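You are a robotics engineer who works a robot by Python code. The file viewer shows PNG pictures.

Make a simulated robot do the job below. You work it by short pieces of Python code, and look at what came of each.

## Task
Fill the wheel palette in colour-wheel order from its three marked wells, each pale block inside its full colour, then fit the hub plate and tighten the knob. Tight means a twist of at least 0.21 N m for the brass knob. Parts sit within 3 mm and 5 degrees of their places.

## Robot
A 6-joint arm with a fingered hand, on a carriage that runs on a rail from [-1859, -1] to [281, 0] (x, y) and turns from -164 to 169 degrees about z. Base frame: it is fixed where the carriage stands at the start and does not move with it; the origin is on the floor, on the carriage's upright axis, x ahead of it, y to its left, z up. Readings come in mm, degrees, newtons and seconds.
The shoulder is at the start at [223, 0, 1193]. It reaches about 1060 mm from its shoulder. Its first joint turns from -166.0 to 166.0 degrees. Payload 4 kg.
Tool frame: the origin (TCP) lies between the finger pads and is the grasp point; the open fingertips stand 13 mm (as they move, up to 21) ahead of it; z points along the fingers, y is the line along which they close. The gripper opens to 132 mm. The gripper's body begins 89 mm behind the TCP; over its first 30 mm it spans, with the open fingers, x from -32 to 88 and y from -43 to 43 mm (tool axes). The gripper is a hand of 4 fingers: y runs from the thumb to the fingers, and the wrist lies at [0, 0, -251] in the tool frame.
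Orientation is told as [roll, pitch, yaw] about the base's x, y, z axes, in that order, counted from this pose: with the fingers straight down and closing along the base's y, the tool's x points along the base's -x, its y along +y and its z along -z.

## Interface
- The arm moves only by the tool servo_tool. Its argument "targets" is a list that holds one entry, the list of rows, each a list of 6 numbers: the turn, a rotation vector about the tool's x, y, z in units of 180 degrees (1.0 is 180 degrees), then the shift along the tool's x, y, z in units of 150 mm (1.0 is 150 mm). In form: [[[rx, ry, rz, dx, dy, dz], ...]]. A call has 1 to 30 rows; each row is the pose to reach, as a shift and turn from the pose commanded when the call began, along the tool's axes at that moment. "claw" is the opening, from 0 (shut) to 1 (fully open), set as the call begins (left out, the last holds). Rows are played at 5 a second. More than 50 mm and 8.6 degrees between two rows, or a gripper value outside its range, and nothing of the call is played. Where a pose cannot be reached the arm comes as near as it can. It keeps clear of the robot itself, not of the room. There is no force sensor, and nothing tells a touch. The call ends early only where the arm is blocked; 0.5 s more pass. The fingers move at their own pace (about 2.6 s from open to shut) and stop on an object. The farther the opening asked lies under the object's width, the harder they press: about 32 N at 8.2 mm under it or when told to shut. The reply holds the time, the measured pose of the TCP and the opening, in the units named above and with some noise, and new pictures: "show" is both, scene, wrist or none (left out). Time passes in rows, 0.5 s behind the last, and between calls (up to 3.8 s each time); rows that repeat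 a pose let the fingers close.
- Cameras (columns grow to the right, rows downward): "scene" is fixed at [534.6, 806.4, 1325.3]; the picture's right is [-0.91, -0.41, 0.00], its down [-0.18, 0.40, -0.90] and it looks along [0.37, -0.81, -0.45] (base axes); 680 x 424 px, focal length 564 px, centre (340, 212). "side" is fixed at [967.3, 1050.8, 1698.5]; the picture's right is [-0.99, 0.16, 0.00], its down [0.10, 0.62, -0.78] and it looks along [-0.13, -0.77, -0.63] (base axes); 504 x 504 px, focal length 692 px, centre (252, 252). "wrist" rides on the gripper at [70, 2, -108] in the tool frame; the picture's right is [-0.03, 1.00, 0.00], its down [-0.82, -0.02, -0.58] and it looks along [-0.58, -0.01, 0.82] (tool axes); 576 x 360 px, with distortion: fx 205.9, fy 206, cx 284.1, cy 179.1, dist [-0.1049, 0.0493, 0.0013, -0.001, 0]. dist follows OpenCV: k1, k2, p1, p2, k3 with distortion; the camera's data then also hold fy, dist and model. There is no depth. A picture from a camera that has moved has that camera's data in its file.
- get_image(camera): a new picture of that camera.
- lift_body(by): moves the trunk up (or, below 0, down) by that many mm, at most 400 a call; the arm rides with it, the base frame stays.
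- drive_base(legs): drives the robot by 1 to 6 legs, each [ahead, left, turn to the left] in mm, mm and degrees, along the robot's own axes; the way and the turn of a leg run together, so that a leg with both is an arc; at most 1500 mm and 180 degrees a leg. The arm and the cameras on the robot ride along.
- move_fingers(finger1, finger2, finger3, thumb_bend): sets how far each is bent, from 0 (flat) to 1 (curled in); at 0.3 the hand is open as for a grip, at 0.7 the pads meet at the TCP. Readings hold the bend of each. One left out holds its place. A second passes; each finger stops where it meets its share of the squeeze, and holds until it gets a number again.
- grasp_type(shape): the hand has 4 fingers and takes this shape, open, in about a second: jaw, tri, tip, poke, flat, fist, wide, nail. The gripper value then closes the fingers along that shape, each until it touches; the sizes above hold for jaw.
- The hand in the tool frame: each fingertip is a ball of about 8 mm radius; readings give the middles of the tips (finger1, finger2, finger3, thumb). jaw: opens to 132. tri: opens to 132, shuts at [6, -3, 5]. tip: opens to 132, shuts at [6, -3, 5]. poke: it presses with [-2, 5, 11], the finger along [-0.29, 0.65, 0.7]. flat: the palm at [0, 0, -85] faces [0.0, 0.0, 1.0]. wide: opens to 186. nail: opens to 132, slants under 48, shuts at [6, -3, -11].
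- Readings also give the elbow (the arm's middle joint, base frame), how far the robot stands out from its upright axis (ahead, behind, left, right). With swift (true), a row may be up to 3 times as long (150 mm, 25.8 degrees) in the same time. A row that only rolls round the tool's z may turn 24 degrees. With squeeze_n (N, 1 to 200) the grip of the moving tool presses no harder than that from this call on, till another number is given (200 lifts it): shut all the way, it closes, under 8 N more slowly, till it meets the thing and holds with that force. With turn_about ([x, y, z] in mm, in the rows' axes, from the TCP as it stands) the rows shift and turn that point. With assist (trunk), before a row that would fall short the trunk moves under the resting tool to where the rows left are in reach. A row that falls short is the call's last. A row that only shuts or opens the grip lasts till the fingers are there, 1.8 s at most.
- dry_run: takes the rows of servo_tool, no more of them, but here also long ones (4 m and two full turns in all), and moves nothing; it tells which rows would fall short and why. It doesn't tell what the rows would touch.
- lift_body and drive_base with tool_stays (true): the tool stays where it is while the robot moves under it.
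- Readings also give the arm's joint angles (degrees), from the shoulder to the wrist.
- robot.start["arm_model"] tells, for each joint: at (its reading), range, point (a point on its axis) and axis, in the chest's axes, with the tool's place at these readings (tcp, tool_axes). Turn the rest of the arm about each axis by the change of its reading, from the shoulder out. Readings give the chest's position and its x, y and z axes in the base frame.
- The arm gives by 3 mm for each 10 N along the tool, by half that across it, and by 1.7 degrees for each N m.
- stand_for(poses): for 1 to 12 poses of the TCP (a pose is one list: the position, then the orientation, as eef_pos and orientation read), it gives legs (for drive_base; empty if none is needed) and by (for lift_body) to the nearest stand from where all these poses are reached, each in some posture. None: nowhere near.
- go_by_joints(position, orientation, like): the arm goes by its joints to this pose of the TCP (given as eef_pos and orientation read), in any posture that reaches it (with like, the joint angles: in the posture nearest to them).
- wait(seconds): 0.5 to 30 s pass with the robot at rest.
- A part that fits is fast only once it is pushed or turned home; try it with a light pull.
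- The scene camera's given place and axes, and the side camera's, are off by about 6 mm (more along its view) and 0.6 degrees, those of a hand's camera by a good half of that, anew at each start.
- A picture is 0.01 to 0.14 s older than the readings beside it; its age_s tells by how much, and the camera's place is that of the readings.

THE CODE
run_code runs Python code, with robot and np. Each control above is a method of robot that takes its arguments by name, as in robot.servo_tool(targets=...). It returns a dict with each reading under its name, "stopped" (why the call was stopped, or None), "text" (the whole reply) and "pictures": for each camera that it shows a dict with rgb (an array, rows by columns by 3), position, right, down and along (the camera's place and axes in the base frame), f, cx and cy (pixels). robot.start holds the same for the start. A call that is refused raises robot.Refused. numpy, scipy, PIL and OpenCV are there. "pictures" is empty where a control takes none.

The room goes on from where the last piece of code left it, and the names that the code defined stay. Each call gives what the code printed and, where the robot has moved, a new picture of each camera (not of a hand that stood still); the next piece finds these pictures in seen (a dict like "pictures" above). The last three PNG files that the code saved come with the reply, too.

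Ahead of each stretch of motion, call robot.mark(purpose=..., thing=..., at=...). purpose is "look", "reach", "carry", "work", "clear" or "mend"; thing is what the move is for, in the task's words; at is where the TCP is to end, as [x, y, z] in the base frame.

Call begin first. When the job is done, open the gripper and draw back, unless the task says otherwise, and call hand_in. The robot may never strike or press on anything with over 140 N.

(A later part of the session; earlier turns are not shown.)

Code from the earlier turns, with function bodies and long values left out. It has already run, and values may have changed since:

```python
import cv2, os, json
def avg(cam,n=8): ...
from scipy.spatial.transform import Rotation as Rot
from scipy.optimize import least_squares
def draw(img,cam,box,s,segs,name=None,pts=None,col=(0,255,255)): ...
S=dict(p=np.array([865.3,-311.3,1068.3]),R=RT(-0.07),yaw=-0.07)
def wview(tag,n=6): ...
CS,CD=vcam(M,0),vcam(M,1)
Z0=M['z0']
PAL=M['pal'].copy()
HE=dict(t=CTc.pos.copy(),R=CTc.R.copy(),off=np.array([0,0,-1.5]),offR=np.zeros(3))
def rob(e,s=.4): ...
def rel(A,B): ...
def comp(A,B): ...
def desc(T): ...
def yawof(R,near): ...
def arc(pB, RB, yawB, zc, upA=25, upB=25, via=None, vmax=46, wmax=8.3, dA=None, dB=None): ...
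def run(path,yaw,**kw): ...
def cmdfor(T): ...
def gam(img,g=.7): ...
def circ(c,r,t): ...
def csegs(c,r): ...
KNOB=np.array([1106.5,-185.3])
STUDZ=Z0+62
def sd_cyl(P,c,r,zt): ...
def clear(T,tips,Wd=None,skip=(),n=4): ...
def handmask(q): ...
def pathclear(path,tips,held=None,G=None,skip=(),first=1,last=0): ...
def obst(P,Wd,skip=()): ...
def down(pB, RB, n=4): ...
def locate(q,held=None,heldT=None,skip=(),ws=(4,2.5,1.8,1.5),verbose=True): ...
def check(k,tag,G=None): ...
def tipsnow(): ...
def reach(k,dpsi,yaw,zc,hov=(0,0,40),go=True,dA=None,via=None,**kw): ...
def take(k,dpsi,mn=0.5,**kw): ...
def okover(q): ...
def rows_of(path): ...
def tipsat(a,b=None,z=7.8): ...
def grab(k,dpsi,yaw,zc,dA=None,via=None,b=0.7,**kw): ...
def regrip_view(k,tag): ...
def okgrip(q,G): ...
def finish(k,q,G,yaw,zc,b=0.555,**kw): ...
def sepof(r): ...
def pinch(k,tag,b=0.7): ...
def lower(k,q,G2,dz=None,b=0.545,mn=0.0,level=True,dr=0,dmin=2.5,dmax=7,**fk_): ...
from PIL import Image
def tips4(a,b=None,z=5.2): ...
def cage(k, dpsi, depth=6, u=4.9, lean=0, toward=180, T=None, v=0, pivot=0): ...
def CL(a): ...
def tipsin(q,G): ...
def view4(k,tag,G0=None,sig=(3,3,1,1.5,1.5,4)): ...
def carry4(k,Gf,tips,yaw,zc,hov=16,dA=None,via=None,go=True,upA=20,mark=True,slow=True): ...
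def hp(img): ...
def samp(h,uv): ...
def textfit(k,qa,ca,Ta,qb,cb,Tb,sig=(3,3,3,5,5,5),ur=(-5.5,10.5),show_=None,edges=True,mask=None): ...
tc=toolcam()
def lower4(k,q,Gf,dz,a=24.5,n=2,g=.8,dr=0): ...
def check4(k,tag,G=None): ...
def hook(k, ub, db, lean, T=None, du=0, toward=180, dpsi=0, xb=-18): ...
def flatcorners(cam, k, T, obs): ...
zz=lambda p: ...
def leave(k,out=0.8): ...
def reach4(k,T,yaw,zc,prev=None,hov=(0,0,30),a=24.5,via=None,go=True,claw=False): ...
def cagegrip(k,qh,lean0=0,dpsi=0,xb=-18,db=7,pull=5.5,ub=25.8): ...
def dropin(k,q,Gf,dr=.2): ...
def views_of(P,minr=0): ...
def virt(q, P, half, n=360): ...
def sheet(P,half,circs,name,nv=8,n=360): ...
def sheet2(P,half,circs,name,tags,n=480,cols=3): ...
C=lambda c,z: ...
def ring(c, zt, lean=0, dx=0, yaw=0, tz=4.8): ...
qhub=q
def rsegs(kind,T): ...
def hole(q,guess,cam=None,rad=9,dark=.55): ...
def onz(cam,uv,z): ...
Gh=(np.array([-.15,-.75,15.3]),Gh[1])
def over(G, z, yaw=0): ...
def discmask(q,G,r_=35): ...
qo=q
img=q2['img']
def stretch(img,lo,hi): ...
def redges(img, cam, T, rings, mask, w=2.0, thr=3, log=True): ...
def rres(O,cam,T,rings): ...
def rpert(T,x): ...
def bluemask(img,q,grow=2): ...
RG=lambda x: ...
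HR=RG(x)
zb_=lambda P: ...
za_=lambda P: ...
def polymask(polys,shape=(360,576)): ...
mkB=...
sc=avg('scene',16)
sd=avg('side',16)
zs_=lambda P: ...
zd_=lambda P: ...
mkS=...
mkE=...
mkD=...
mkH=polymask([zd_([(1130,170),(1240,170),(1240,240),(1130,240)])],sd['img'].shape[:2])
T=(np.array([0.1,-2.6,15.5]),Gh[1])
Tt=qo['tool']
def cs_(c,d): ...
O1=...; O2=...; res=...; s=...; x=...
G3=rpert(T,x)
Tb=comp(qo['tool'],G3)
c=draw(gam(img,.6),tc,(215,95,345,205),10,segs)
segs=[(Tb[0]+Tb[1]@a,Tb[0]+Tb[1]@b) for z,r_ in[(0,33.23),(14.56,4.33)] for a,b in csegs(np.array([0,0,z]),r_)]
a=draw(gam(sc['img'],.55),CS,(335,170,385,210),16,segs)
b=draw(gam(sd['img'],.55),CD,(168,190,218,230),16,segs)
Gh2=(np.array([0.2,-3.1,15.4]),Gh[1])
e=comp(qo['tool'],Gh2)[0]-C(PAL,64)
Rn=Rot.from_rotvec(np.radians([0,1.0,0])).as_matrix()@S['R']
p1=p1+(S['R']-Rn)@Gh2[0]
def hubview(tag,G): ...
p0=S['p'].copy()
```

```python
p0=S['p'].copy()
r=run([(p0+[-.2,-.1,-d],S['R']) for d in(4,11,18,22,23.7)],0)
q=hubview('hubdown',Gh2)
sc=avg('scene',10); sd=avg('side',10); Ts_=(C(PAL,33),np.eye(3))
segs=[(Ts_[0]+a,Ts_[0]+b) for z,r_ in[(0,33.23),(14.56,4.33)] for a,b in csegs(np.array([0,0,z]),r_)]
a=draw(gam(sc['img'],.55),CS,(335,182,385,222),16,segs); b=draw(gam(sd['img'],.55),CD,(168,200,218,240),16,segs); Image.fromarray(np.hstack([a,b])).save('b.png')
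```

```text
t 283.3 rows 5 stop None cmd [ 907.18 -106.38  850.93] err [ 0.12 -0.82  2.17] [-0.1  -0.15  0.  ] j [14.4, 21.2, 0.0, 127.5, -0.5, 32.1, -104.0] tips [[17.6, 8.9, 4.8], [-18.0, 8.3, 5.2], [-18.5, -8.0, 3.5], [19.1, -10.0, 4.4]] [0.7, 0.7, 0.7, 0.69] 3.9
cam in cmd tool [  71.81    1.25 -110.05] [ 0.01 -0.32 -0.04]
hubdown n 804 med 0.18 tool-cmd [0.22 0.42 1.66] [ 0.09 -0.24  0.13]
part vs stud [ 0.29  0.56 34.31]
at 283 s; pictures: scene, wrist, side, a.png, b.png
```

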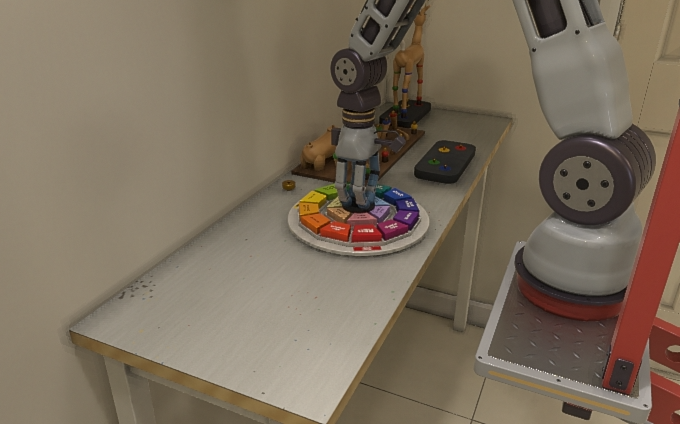

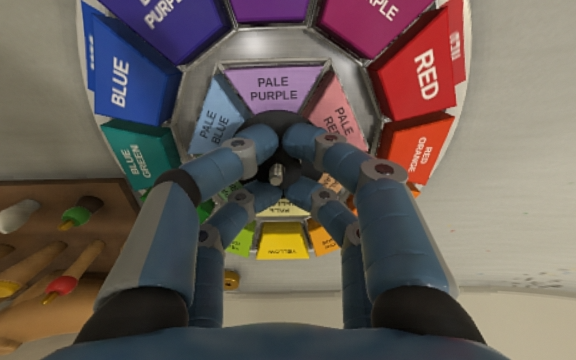

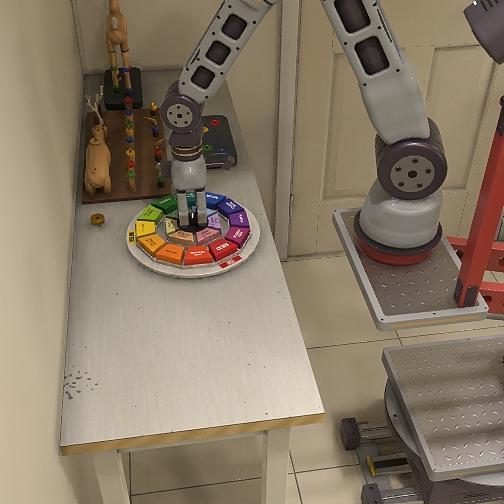

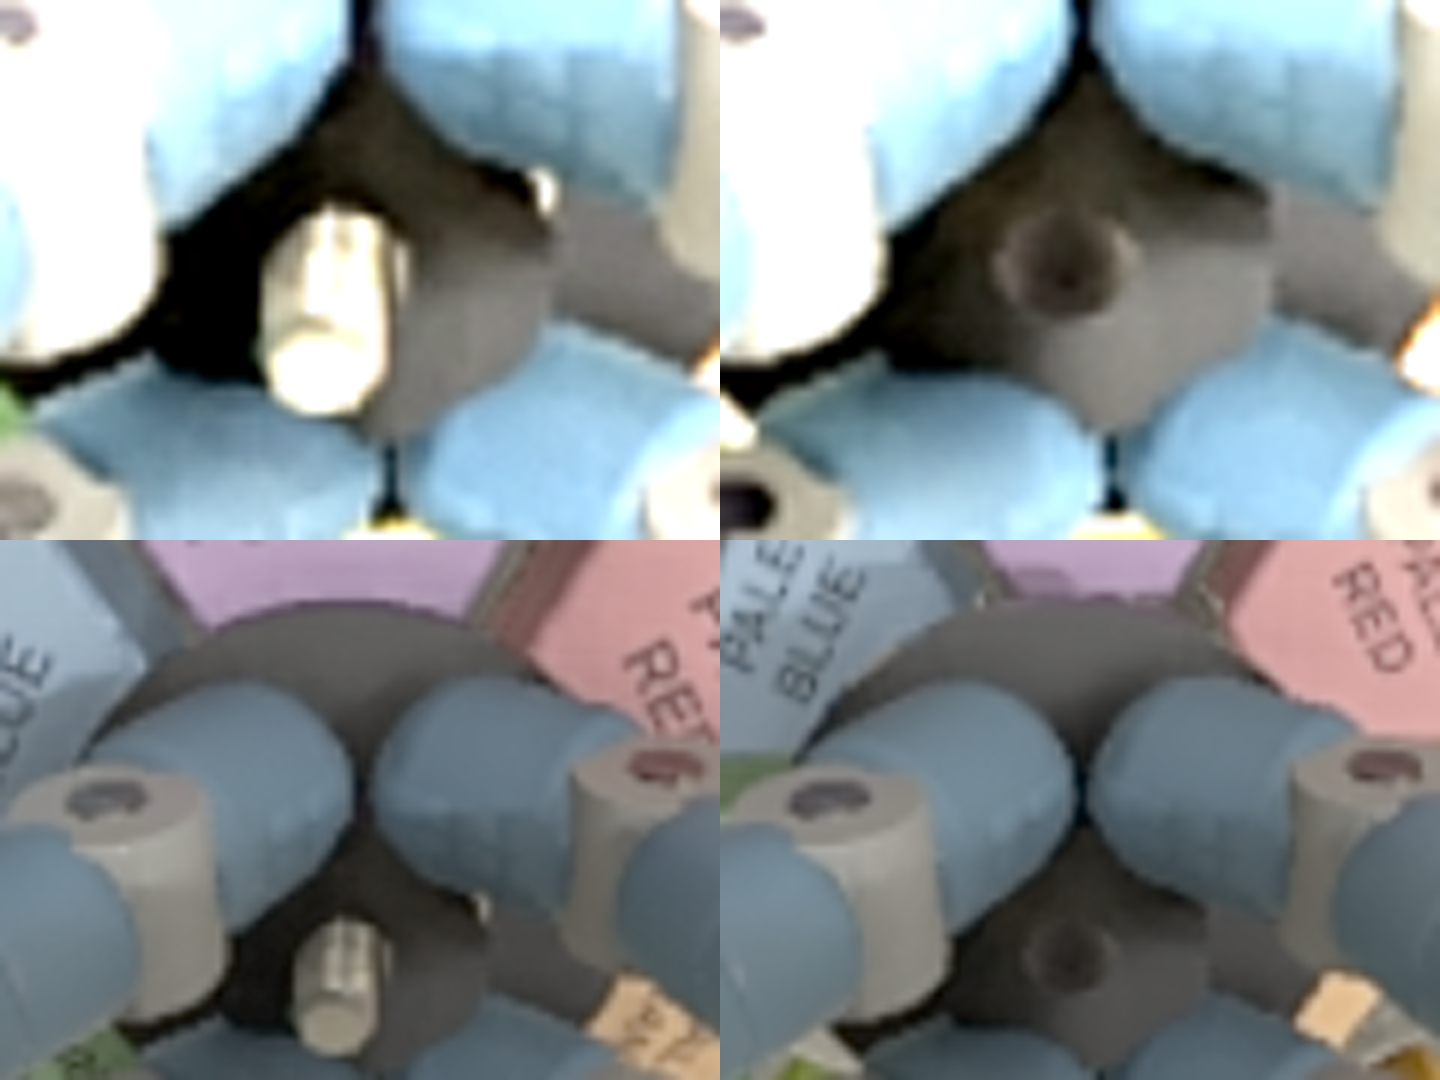

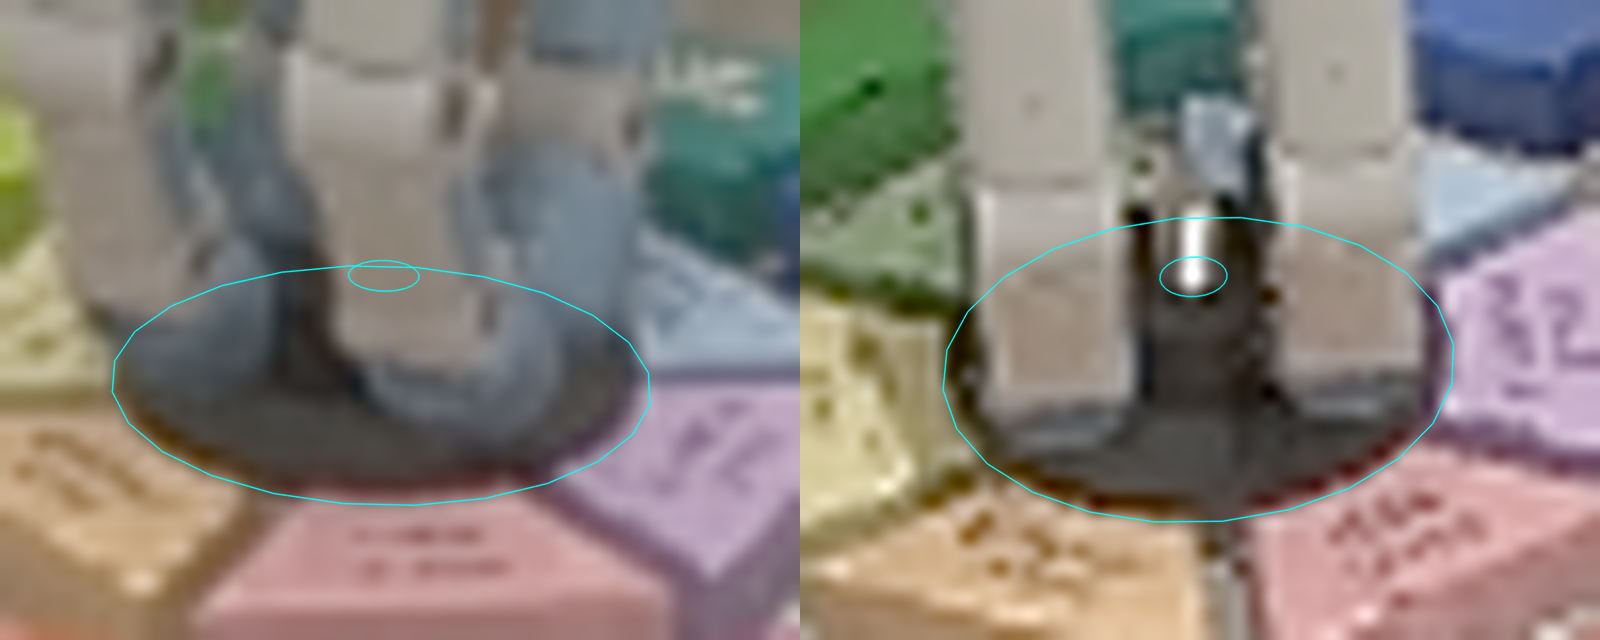

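```python
robot.mark(purpose='clear',thing='hub plate',at=[float(v) for v in S['p']+[0,0,12]])
p0=S['p'].copy()
r=run([(p0+[0,0,d],S['R']) for d in(1.5,2.2,2.6)],0,claw=CL(20))
q=wview('hubfree',10); q['mask']=handmask(q); q['mask']=discmask(q,Gh2,37); c=locate(q)
sc=avg('scene',10); sd=avg('side',10)
segs=[(Ts_[0]+a,Ts_[0]+b) for z,r_ in[(0,33.23),(14.56,4.33),(14.56,15.05)] for a,b in csegs(np.array([0,0,z]),r_)]
a=draw(gam(sc['img'],.55),CS,(335,182,385,222),16,segs); b=draw(gam(sd['img'],.55),CD,(168,200,218,240),16,segs); Image.fromarray(np.hstack([a,b])).save('b.png')
draw(gam(q['img'],.55),c,(215,95,345,205),9,segs,'a.png');
```

```text
t 284.4 rows 3 stop None cmd [ 907.18 -106.38  853.53] err [-0.38  0.18 -0.93] [-0.1  -0.05  0.  ] j [14.5, 21.1, 0.0, 127.5, -0.6, 32.2, -104.0] tips [[18.3, 20.9, 5.5], [-18.1, 22.3, 5.0], [-17.5, -21.8, 5.3], [18.9, -20.3, 5.3]] [0.62, 0.61, 0.62, 0.62] 26.8
cam in cmd tool [  71.46    2.25 -107.66] [ 0.11 -0.28 -0.02]
hubfree n 823 med 0.18 tool-cmd [-0.11 -0.18 -0.51] [ 0.07 -0.18  0.1 ]
at 284 s; pictures: scene, wrist, side, b.png, a.png
```

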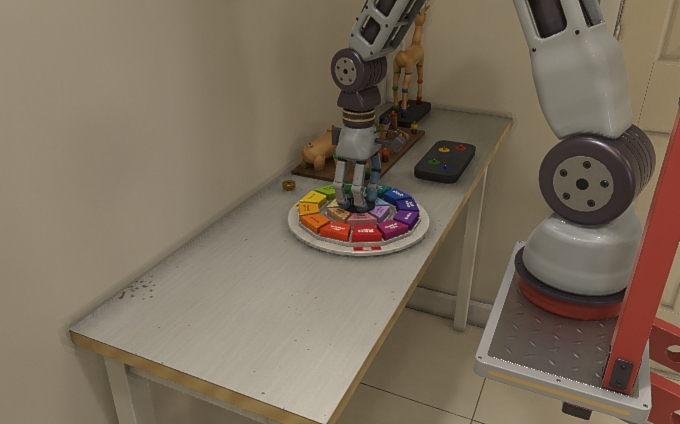

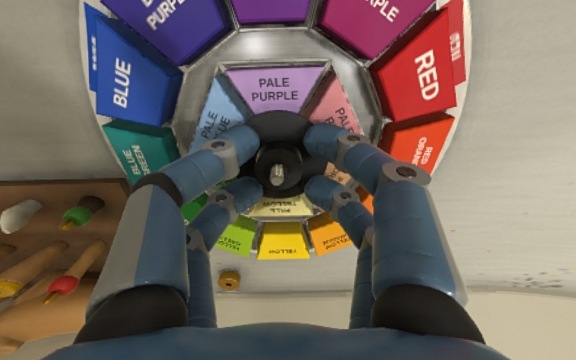

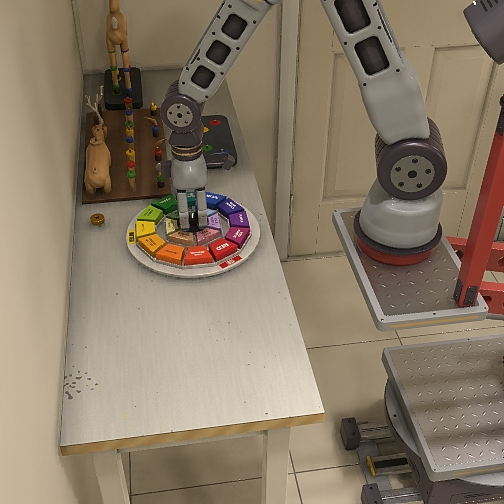

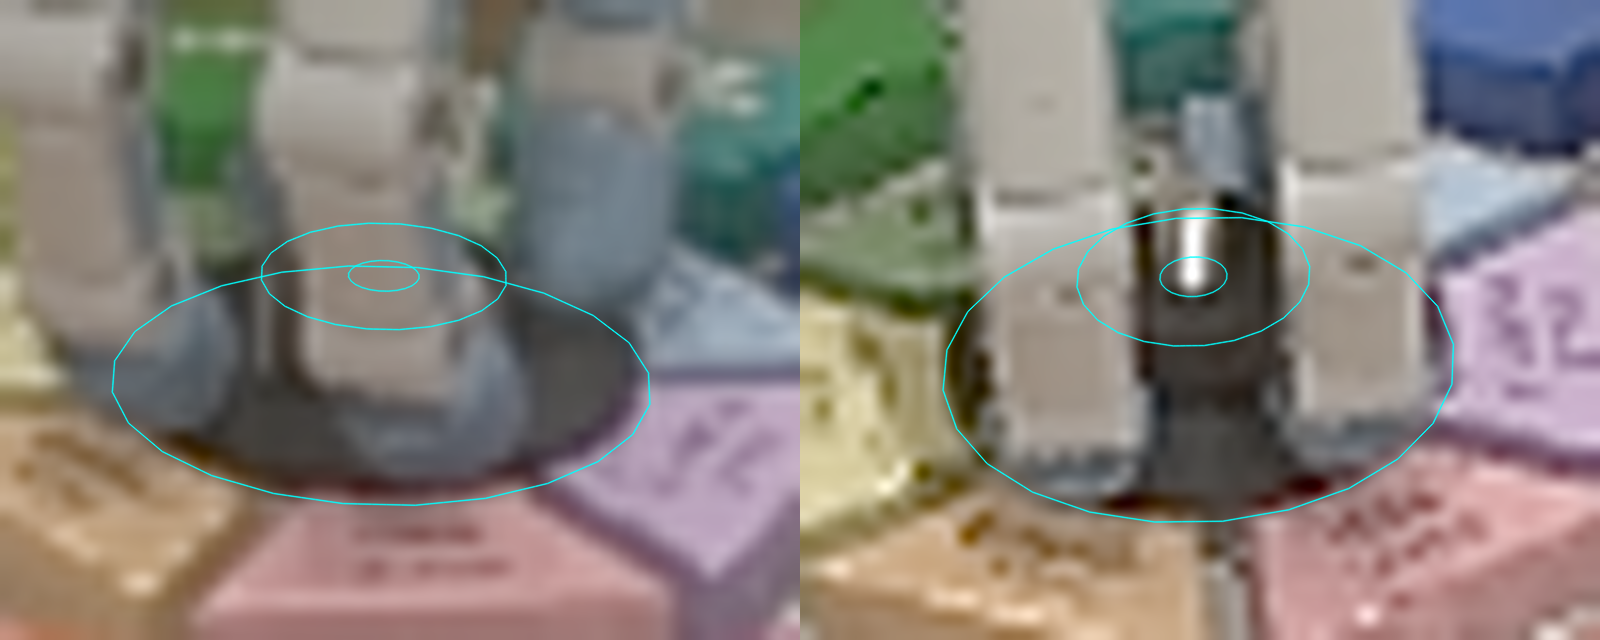

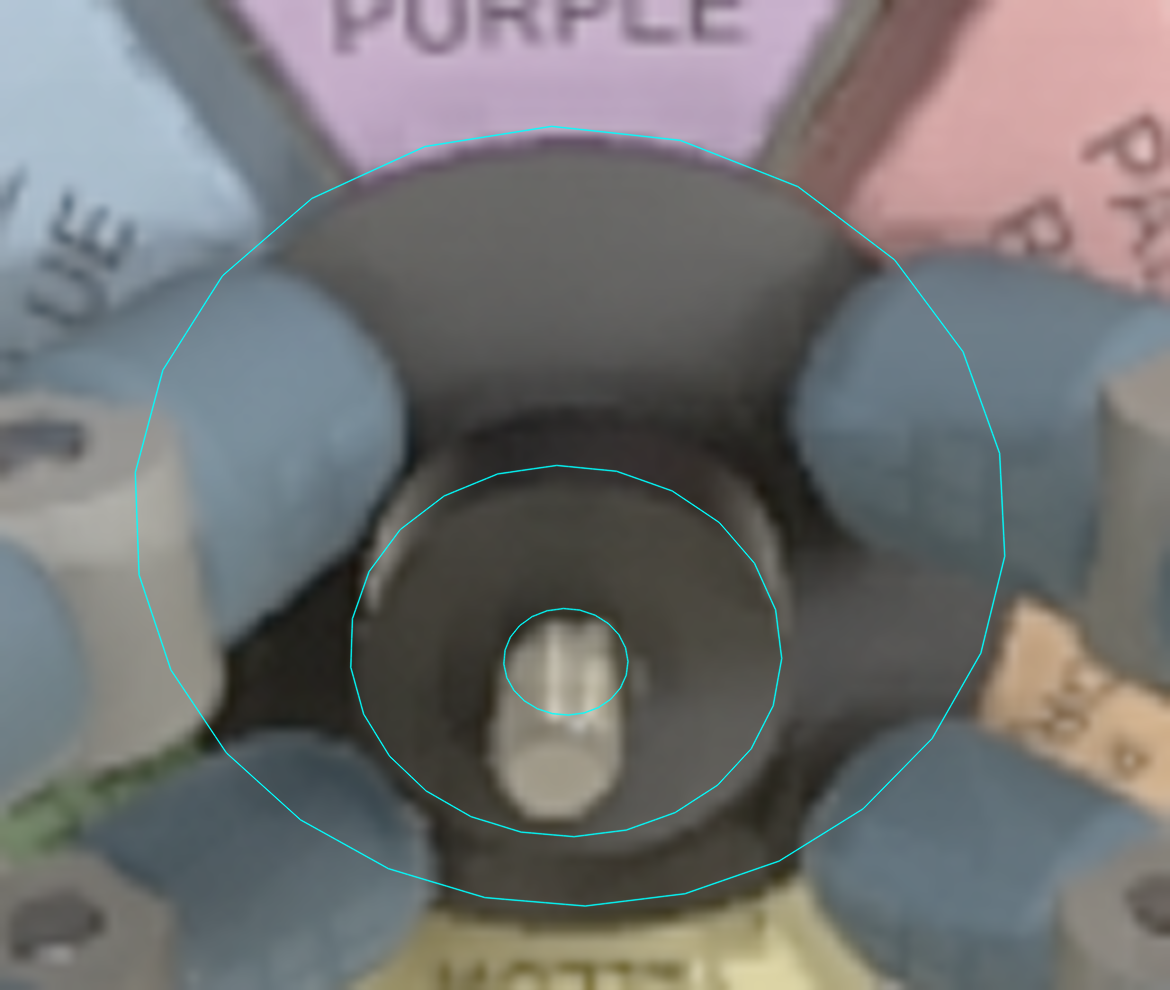

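```python
qf=q
vs=[v[1] for v in views_of(C(PAL,33)) if v[0]<215]; print([v['tag'] for v in vs])
x=np.array([0,0,33.,14.]); T0=(C(PAL,0),np.eye(3))
for w in(2,1.3):
    OO=[]
    for v in vs:
        if v['tag'].startswith('hub'): continue
        O=redges(v['img'],v['loc'],rpert(T0,np.r_[x[:2],0,0,0]),[(x[2],x[2],x[3])],v['mask'],w,thr=3)
        if len(O)>25: OO.append((v,O))
    s=least_squares(lambda x:np.concatenate([rob(rres(O,v['loc'],rpert(T0,np.r_[x[:2],0,0,0]),[(x[2],x[2],x[3])])) for v,O in OO]),x); x=s.x
print('boss',x,len(OO))
for v,O in OO:
    el=np.degrees(np.arctan2(v['loc'].pos[2]-Z0-33,np.linalg.norm(v['loc'].pos[:2]-PAL[:2])))
    if el<62:
        s=least_squares(lambda z:rob(rres(O,v['loc'],rpert(T0,np.r_[x[:2],0,0,0]),[(z[0],z[0],x[3])])),[x[2]]); print(v['tag'],round(el),s.x.round(2),len(O))
x=np.array([0,0,34.,0,0]); mk=handmask(qf)
for w in(2,1.3):
    O=redges(qf['img'],qf['loc'],rpert(T0,x),HR[:2],mk,w,thr=2.5)
    s=least_squares(lambda x:np.r_[rob(rres(O,qf['loc'],rpert(T0,x),HR[:2])),x[:2]/.3,x[3:]/1.],x); x=s.x
print('hub',x,len(O))
sheet2(C(PAL,36),20,[(C(PAL,33),14),(C(PAL,34.3),14)],'c.png',['pOfree','pRfree','Yfree','Ofree','Rfree','Gfree','Pfree','Bfree','ROfree','YOfree','BGfree'],n=360,cols=4)
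```

```text
['pGfree', 'pPfree', 'RPfree', 'pPfree2', 'pPover', 'pYfree', 'RPover', 'pBfree', 'pGover', 'pYover', 'pBover', 'pOfree', 'pRfree', 'Yover2', 'pOover', 'BGfree', 'Gfree', 'pRover', 'ROfree', 'Rfree', 'Ofree', 'Pfree', 'YOfree', 'YGfree', 'Gover', 'BGover', 'ROover', 'Oover', 'Bover', 'Rover', 'YOover', 'Oover', 'Pover', 'YGover']
boss [-0.07 -0.02 33.63 13.99] 34
pOfree 44 [33.37] 59
pRfree 47 [33.82] 62
Yover2 45 [33.93] 57
pOover 47 [33.5] 54
BGfree 36 [33.32] 55
Gfree 38 [33.99] 40
pRover 49 [33.72] 37
ROfree 41 [33.51] 62
Rfree 40 [33.61] 52
Ofree 40 [33.69] 63
Pfree 40 [33.53] 50
YOfree 39 [33.52] 53
YGfree 35 [33.92] 59
Gover 41 [33.89] 48
BGover 40 [33.24] 48
ROover 43 [33.37] 60
Oover 43 [33.5] 59
Bover 44 [33.76] 52
Rover 43 [33.56] 51
YOover 44 [33.46] 60
Oover 43 [33.53] 58
Pover 43 [33.7] 56
YGover 42 [33.54] 59
hub [-0.14  0.31 35.11 -0.7   1.36] 116
at 284 s; pictures: c.png
```

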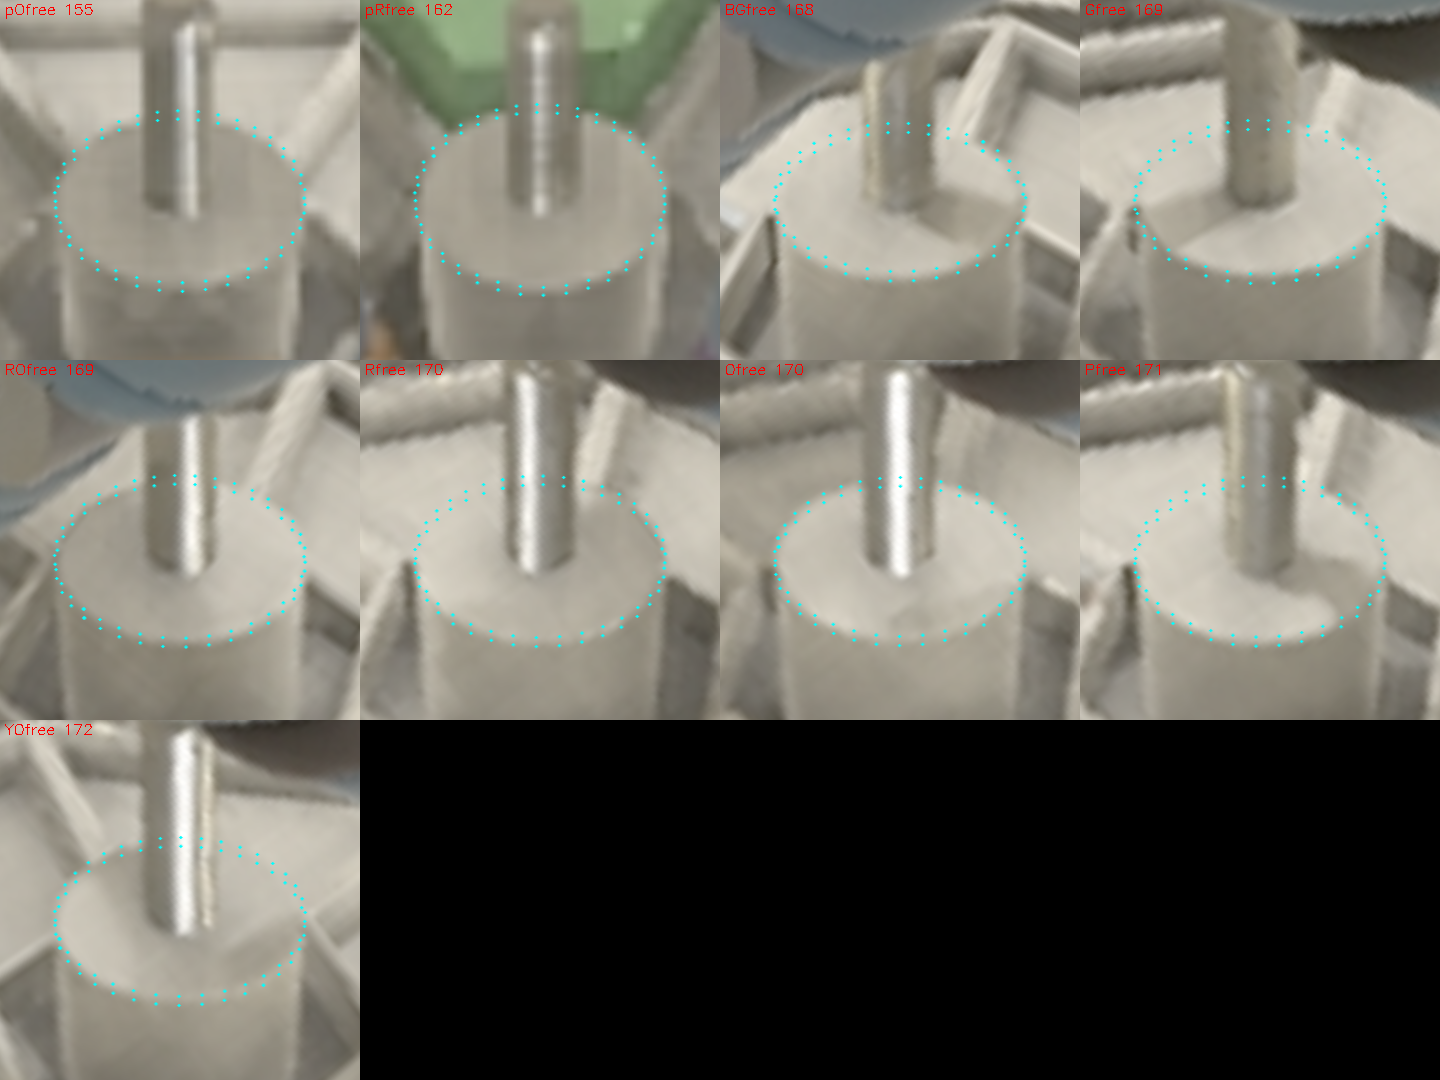

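```python
BOSSZ=Z0+33.9
_obst0=obst
def obst(P,Wd,skip=()):
    D=_obst0(P,Wd,skip)
    if 'hubon' not in skip: D['hubon']=np.minimum(sd_cyl(P,PAL,33.3,Z0+36.6),sd_cyl(P,PAL,15.05,Z0+48.8))
    return D
KN=onz(qhub['loc'],hole(qhub,qhub['loc'].proj(C(KNOB,14)[None])[0],rad=7)[0],Z0+14); print(KN,KNOB)
HE['off']=np.array([-0.2,0.0,0.0])
T=ring(KNOB,9.6,4.2,tz=5.3); print(T[0],clear(T,tips4(21),n=4))
pB_,RB_=cmdfor(T); path=arc(pB_+[-3,0,24],RB_,0,888,upA=30,upB=3); print(len(path),pathclear(path,tips4(21.3),first=1))
assert pathclear(path,tips4(21.3),first=1)[0]>3
robot.mark(purpose='reach',thing='brass knob',at=[float(v) for v in pB_])
r=run(path,yawof(RB_,0))
q=wview('knobhover',8); q['mask']=handmask(q); c=locate(q); qkh=q
segs=csegs(C(KNOB,3),14.8)+csegs(C(KNOB,14),14.8)+csegs(C(KNOB,14),4.3)
draw(gam(q['img'],.7),c,(230,110,340,190),10,segs,'a.png')
sc=avg('scene',12); sd=avg('side',12); Ts_=(C(PAL,34),np.eye(3))
segs=[(Ts_[0]+a,Ts_[0]+b) for z,r_ in[(0,33.23),(14.56,15.05),(28,3)] for a,b in csegs(np.array([0,0,z]),r_)]
a=draw(gam(sc['img'],.55),CS,(335,182,385,222),16,segs); b=draw(gam(sd['img'],.55),CD,(168,200,218,240),16,segs)
a0=draw(gam(sc['img'],.55),CS,(335,182,385,222),16,[]); b0=draw(gam(sd['img'],.55),CD,(168,200,218,240),16,[]); Image.fromarray(np.vstack([np.hstack([a,b]),np.hstack([a0,b0])])).save('b.png')
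```

```text
[1106.28 -185.84  816.88] [1106.5 -185.3]
[1106.11 -185.3   819.08] [(1.9, 'table', 'thd'), (4.6, 'knob', 'f2d'), (6.4, 'wall', 'box'), (24.2, 'kit', 'f3p')]
11 (8.0, 'hubon', 'f3d', 1)
t 287.0 rows 11 stop None cmd [1103.31 -185.3   843.08] err [-2.11  0.5  -2.88] [0.1  0.05 0.01] j [17.6, 40.7, 0.0, 92.3, 2.0, 43.4, -109.1] tips [[18.1, 19.9, 5.9], [-17.4, 19.9, 5.0], [-17.1, -20.2, 5.0], [18.9, -20.3, 5.3]] [0.63, 0.63, 0.63, 0.63] 24.6
cam in cmd tool [  72.33    1.96 -107.19] [-0.19  0.04 -0.13]
knobhover n 77 med 0.21 tool-cmd [-0.96  0.76 -1.6 ] [ 0.01 -0.09 -0.04]
at 287 s; pictures: scene, wrist, side, a.png, b.png
```

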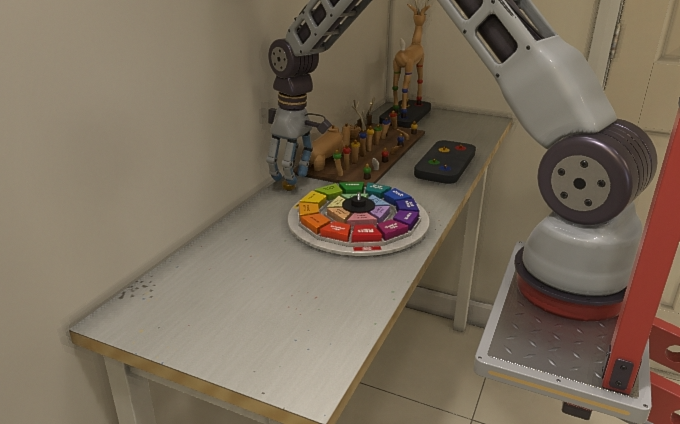

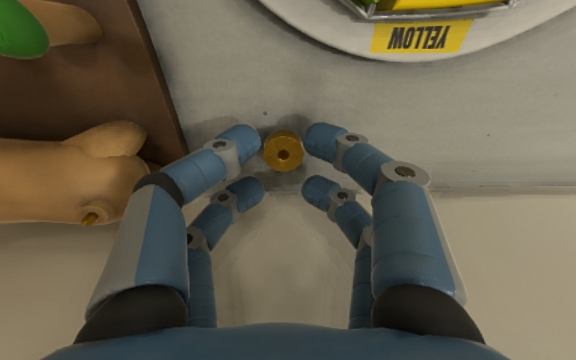

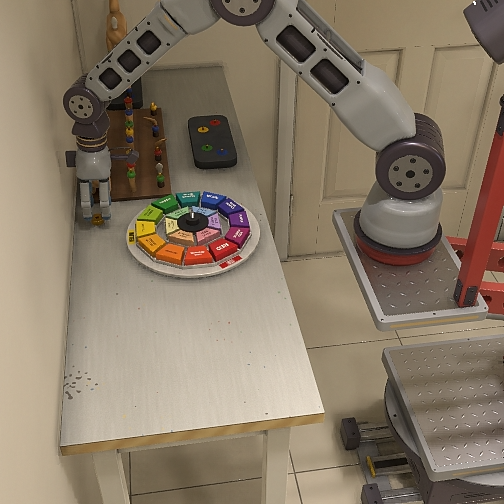

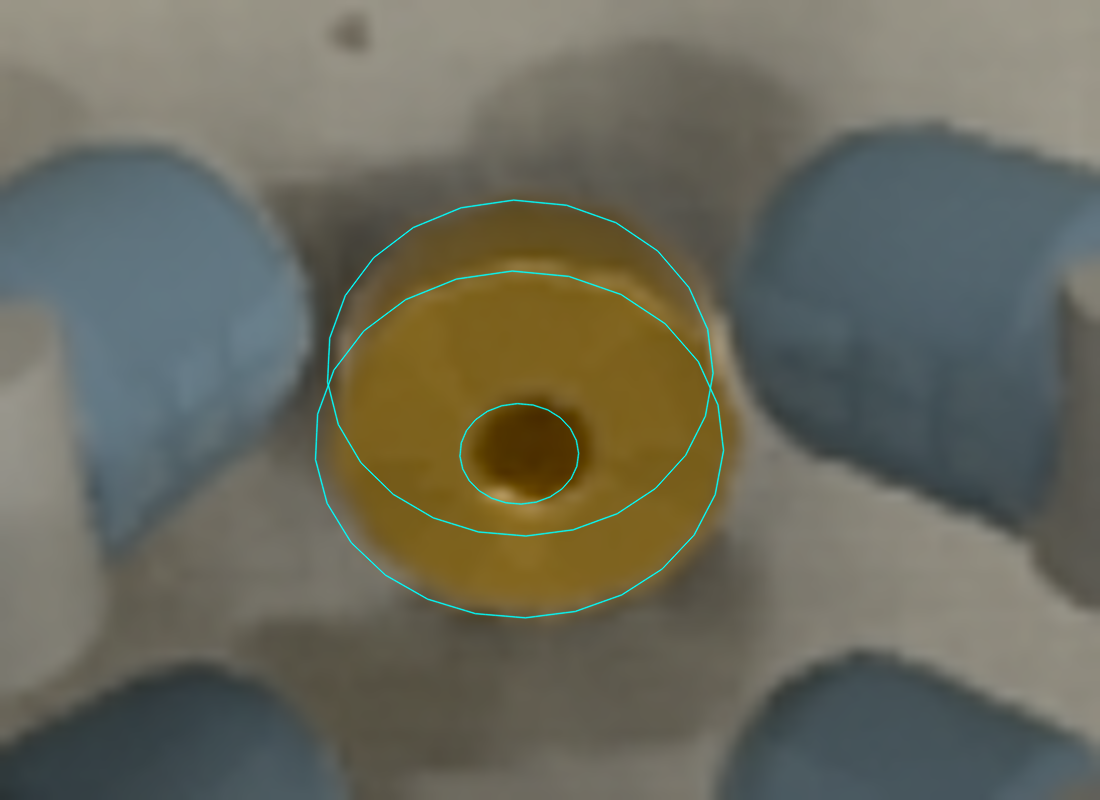

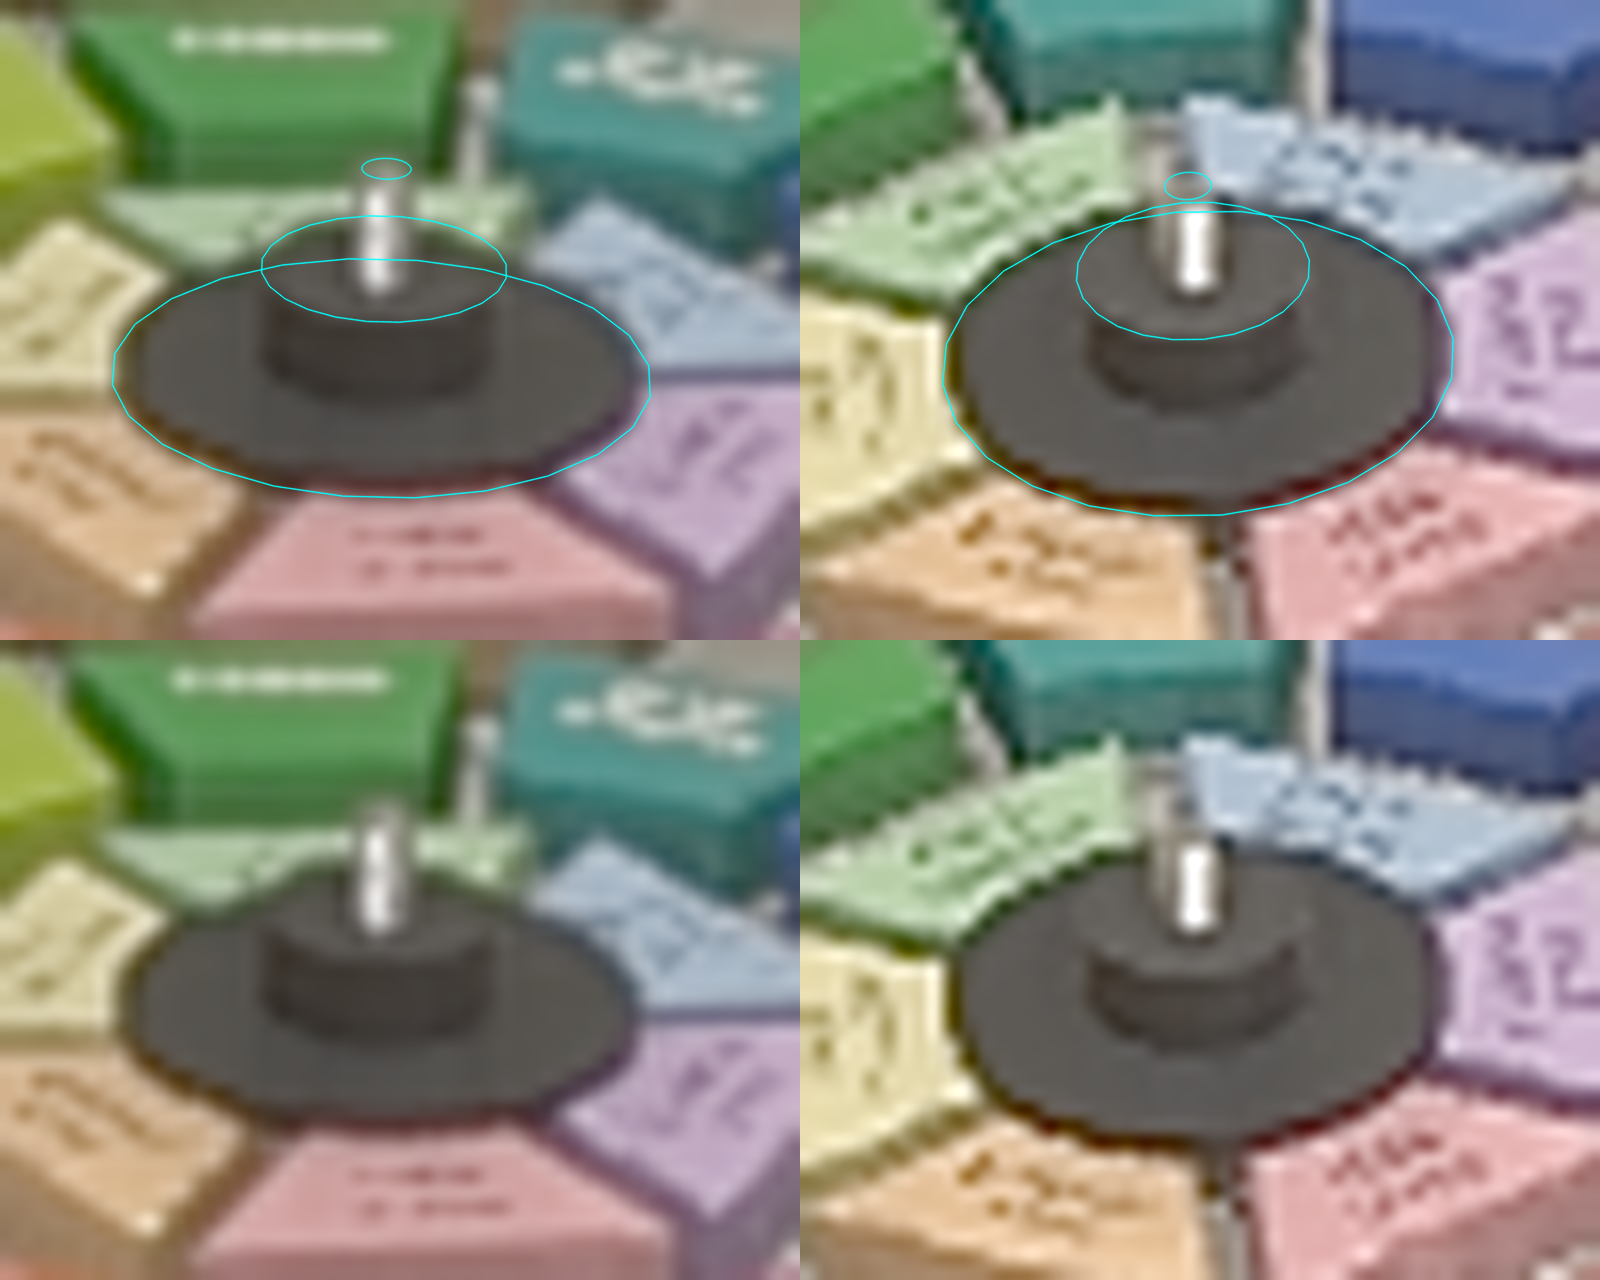

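```python
c0,sz=hole(qkh,qkh['loc'].proj(C(KNOB,14)[None])[0]+[1.3,-.3],rad=7.5); KN=onz(qkh['loc'],c0,Z0+14); print(KN,sz)
HE['off']=np.array([-0.9,0.6,-1.2]); KN=KN+[.1,0,0]
T1=ring(KN,9.8,4.2,tz=5.4); p1,R1=cmdfor(T1); print(clear(T1,tips4(20),n=3))
Ts=[ring(KN,9.8-.4*s,4.2*(1-s),dx=-11*s,tz=5.4-.6*s) for s in(.15,.5,.85,1)]
r=run(down(p1,R1,4),S['yaw'])
r=run([cmdfor(t) for t in Ts],S['yaw'],claw=CL(15.2),squeeze_n=14)
q=wview('knobslid',6); q['mask']=handmask(q); c=locate(q)
Gk=rel(q['tool'],(np.r_[q['tool'][0][:2],Z0],np.eye(3))); print(desc(Gk))
draw(gam(q['img'],.7),tc,(220,110,350,215),8,rsegs('knob',Gk),'a.png',pts=np.array(tipsnow()));
```

```text
[1105.83 -184.18  816.88] (np.float64(11.875), np.float64(10.0))
[(2.2, 'table', 'thd'), (2.6, 'knob', 'f3d'), (7.0, 'wall', 'box')]
t 288.2 rows 4 stop None cmd [1106.44 -184.78  820.58] err [-0.04  0.48 -0.78] [0.1  0.05 0.11] j [17.5, 42.9, 0.0, 92.0, 2.1, 41.4, -109.0] tips [[18.1, 19.9, 5.9], [-17.4, 19.9, 5.0], [-17.1, -20.2, 5.0], [18.9, -20.3, 5.3]] [0.63, 0.63, 0.63, 0.63] 24.6
t 289.5 rows 4 stop None cmd [1095.83 -184.78  818.28] err [ 0.17 -0.52  0.22] [0.2  0.05 0.1 ] j [17.2, 43.9, 0.0, 90.1, 0.2, 46.2, -107.4] tips [[17.9, 15.9, 4.9], [-18.0, 14.5, 5.1], [-18.4, -15.9, 4.7], [19.3, -15.9, 4.9]] [0.66, 0.66, 0.65, 0.65] 14.8
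cam in cmd tool [  71.22    1.46 -108.03] [-0.25  0.03 -0.13]
knobslid n 94 med 0.11 tool-cmd [ 0.65  0.76 -1.23] [ 0.05 -0.22 -0.1 ]
[  0.02  -0.01  14.17 179.95  -0.07 179.8 ]
at 290 s; pictures: scene, wrist, side, a.png
```

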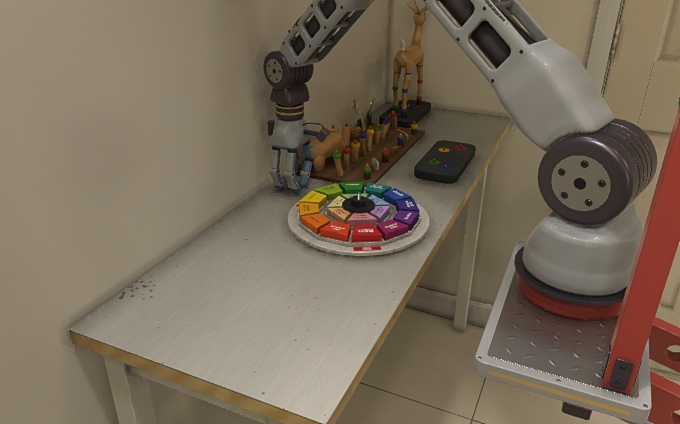

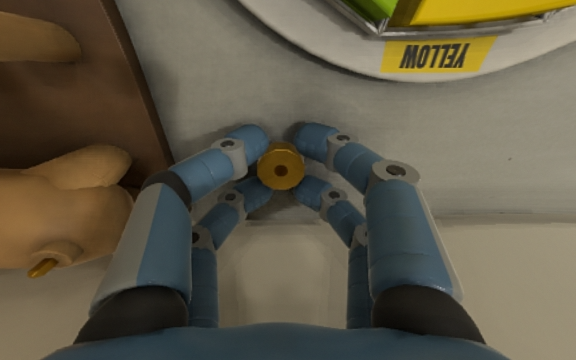

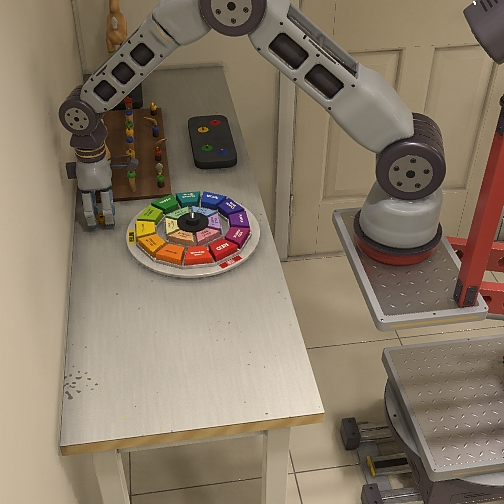

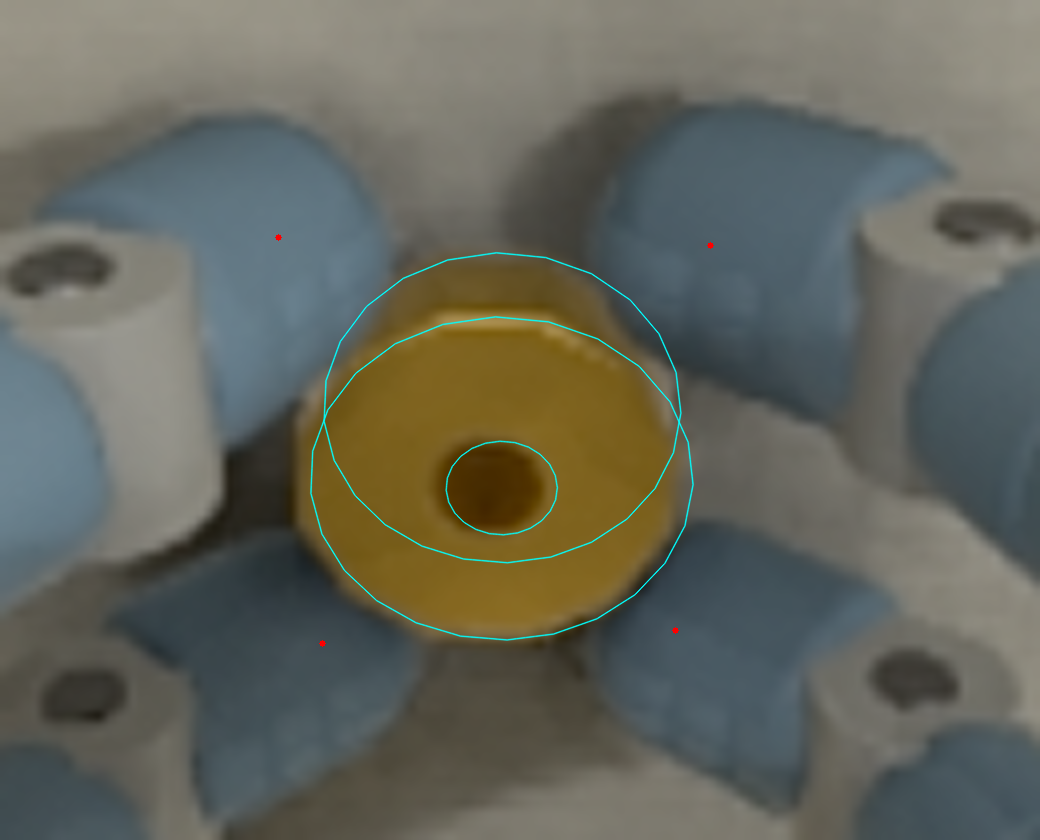

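```python
qks=q
r=run([(S['p'],S['R'])]*2,S['yaw'],claw=0.0)
q=wview('knobgrip',6); qkg=q; c1,sz=hole(q,(281,170),rad=9); print('grip',c1,sz,onz(tc,c1,.3))
a=draw(gam(q['img'],.7),tc,(220,110,350,215),6,rsegs('knob',Gk),pts=np.array(tipsnow()))
robot.mark(purpose='carry',thing='brass knob',at=[float(PAL[0]),float(PAL[1]),float(STUDZ+12)])
r=run([(S['p']+[-.3,0,2.5],S['R']),(S['p']+[-1.2,0,7],S['R'])],S['yaw'])
q=wview('knoblift',6); c2,sz=hole(q,c1,rad=9); print('lift',c2,sz,onz(tc,c2,.3))
b=draw(gam(q['img'],.7),tc,(220,110,350,215),6,rsegs('knob',Gk),pts=np.array(tipsnow())); Image.fromarray(np.hstack([a,b])).save('a.png')
```

```text
t 290.9 rows 2 stop None cmd [1095.83 -184.78  818.28] err [-0.63  1.68 -0.48] [0.2  0.05 0.1 ] j [17.2, 43.9, 0.0, 90.1, 0.2, 46.2, -107.4] tips [[18.7, 2.0, 3.5], [-18.7, 2.8, 3.8], [-17.6, -3.8, 4.0], [20.5, -3.5, 4.6]] [0.73, 0.73, 0.72, 0.71] 0.1
cam in cmd tool [  71.22    1.46 -107.53] [-0.27  0.05 -0.12]
grip [278.88 171.51] (np.float64(13.625), np.float64(11.5)) [-0.7 -2.1  0.3]
t 291.8 rows 2 stop None cmd [1094.63 -184.78  825.28] err [-1.23  1.58 -1.58] [ 0.1  -0.05  0.1 ] j [17.2, 43.0, 0.0, 90.7, 0.1, 46.5, -107.4] tips [[18.7, 2.0, 3.5], [-18.0, 1.9, 3.3], [-17.6, -4.7, 5.5], [20.8, -2.4, 3.8]] [0.73, 0.73, 0.72, 0.71] 0.1
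cam in cmd tool [  71.42    2.46 -108.63] [-0.25 -0.02 -0.09]
lift [275.65 170.02] (np.float64(15.625), np.float64(13.5)) [ 0.45 -4.05  0.3 ]
at 292 s; pictures: scene, wrist, side, a.png
```

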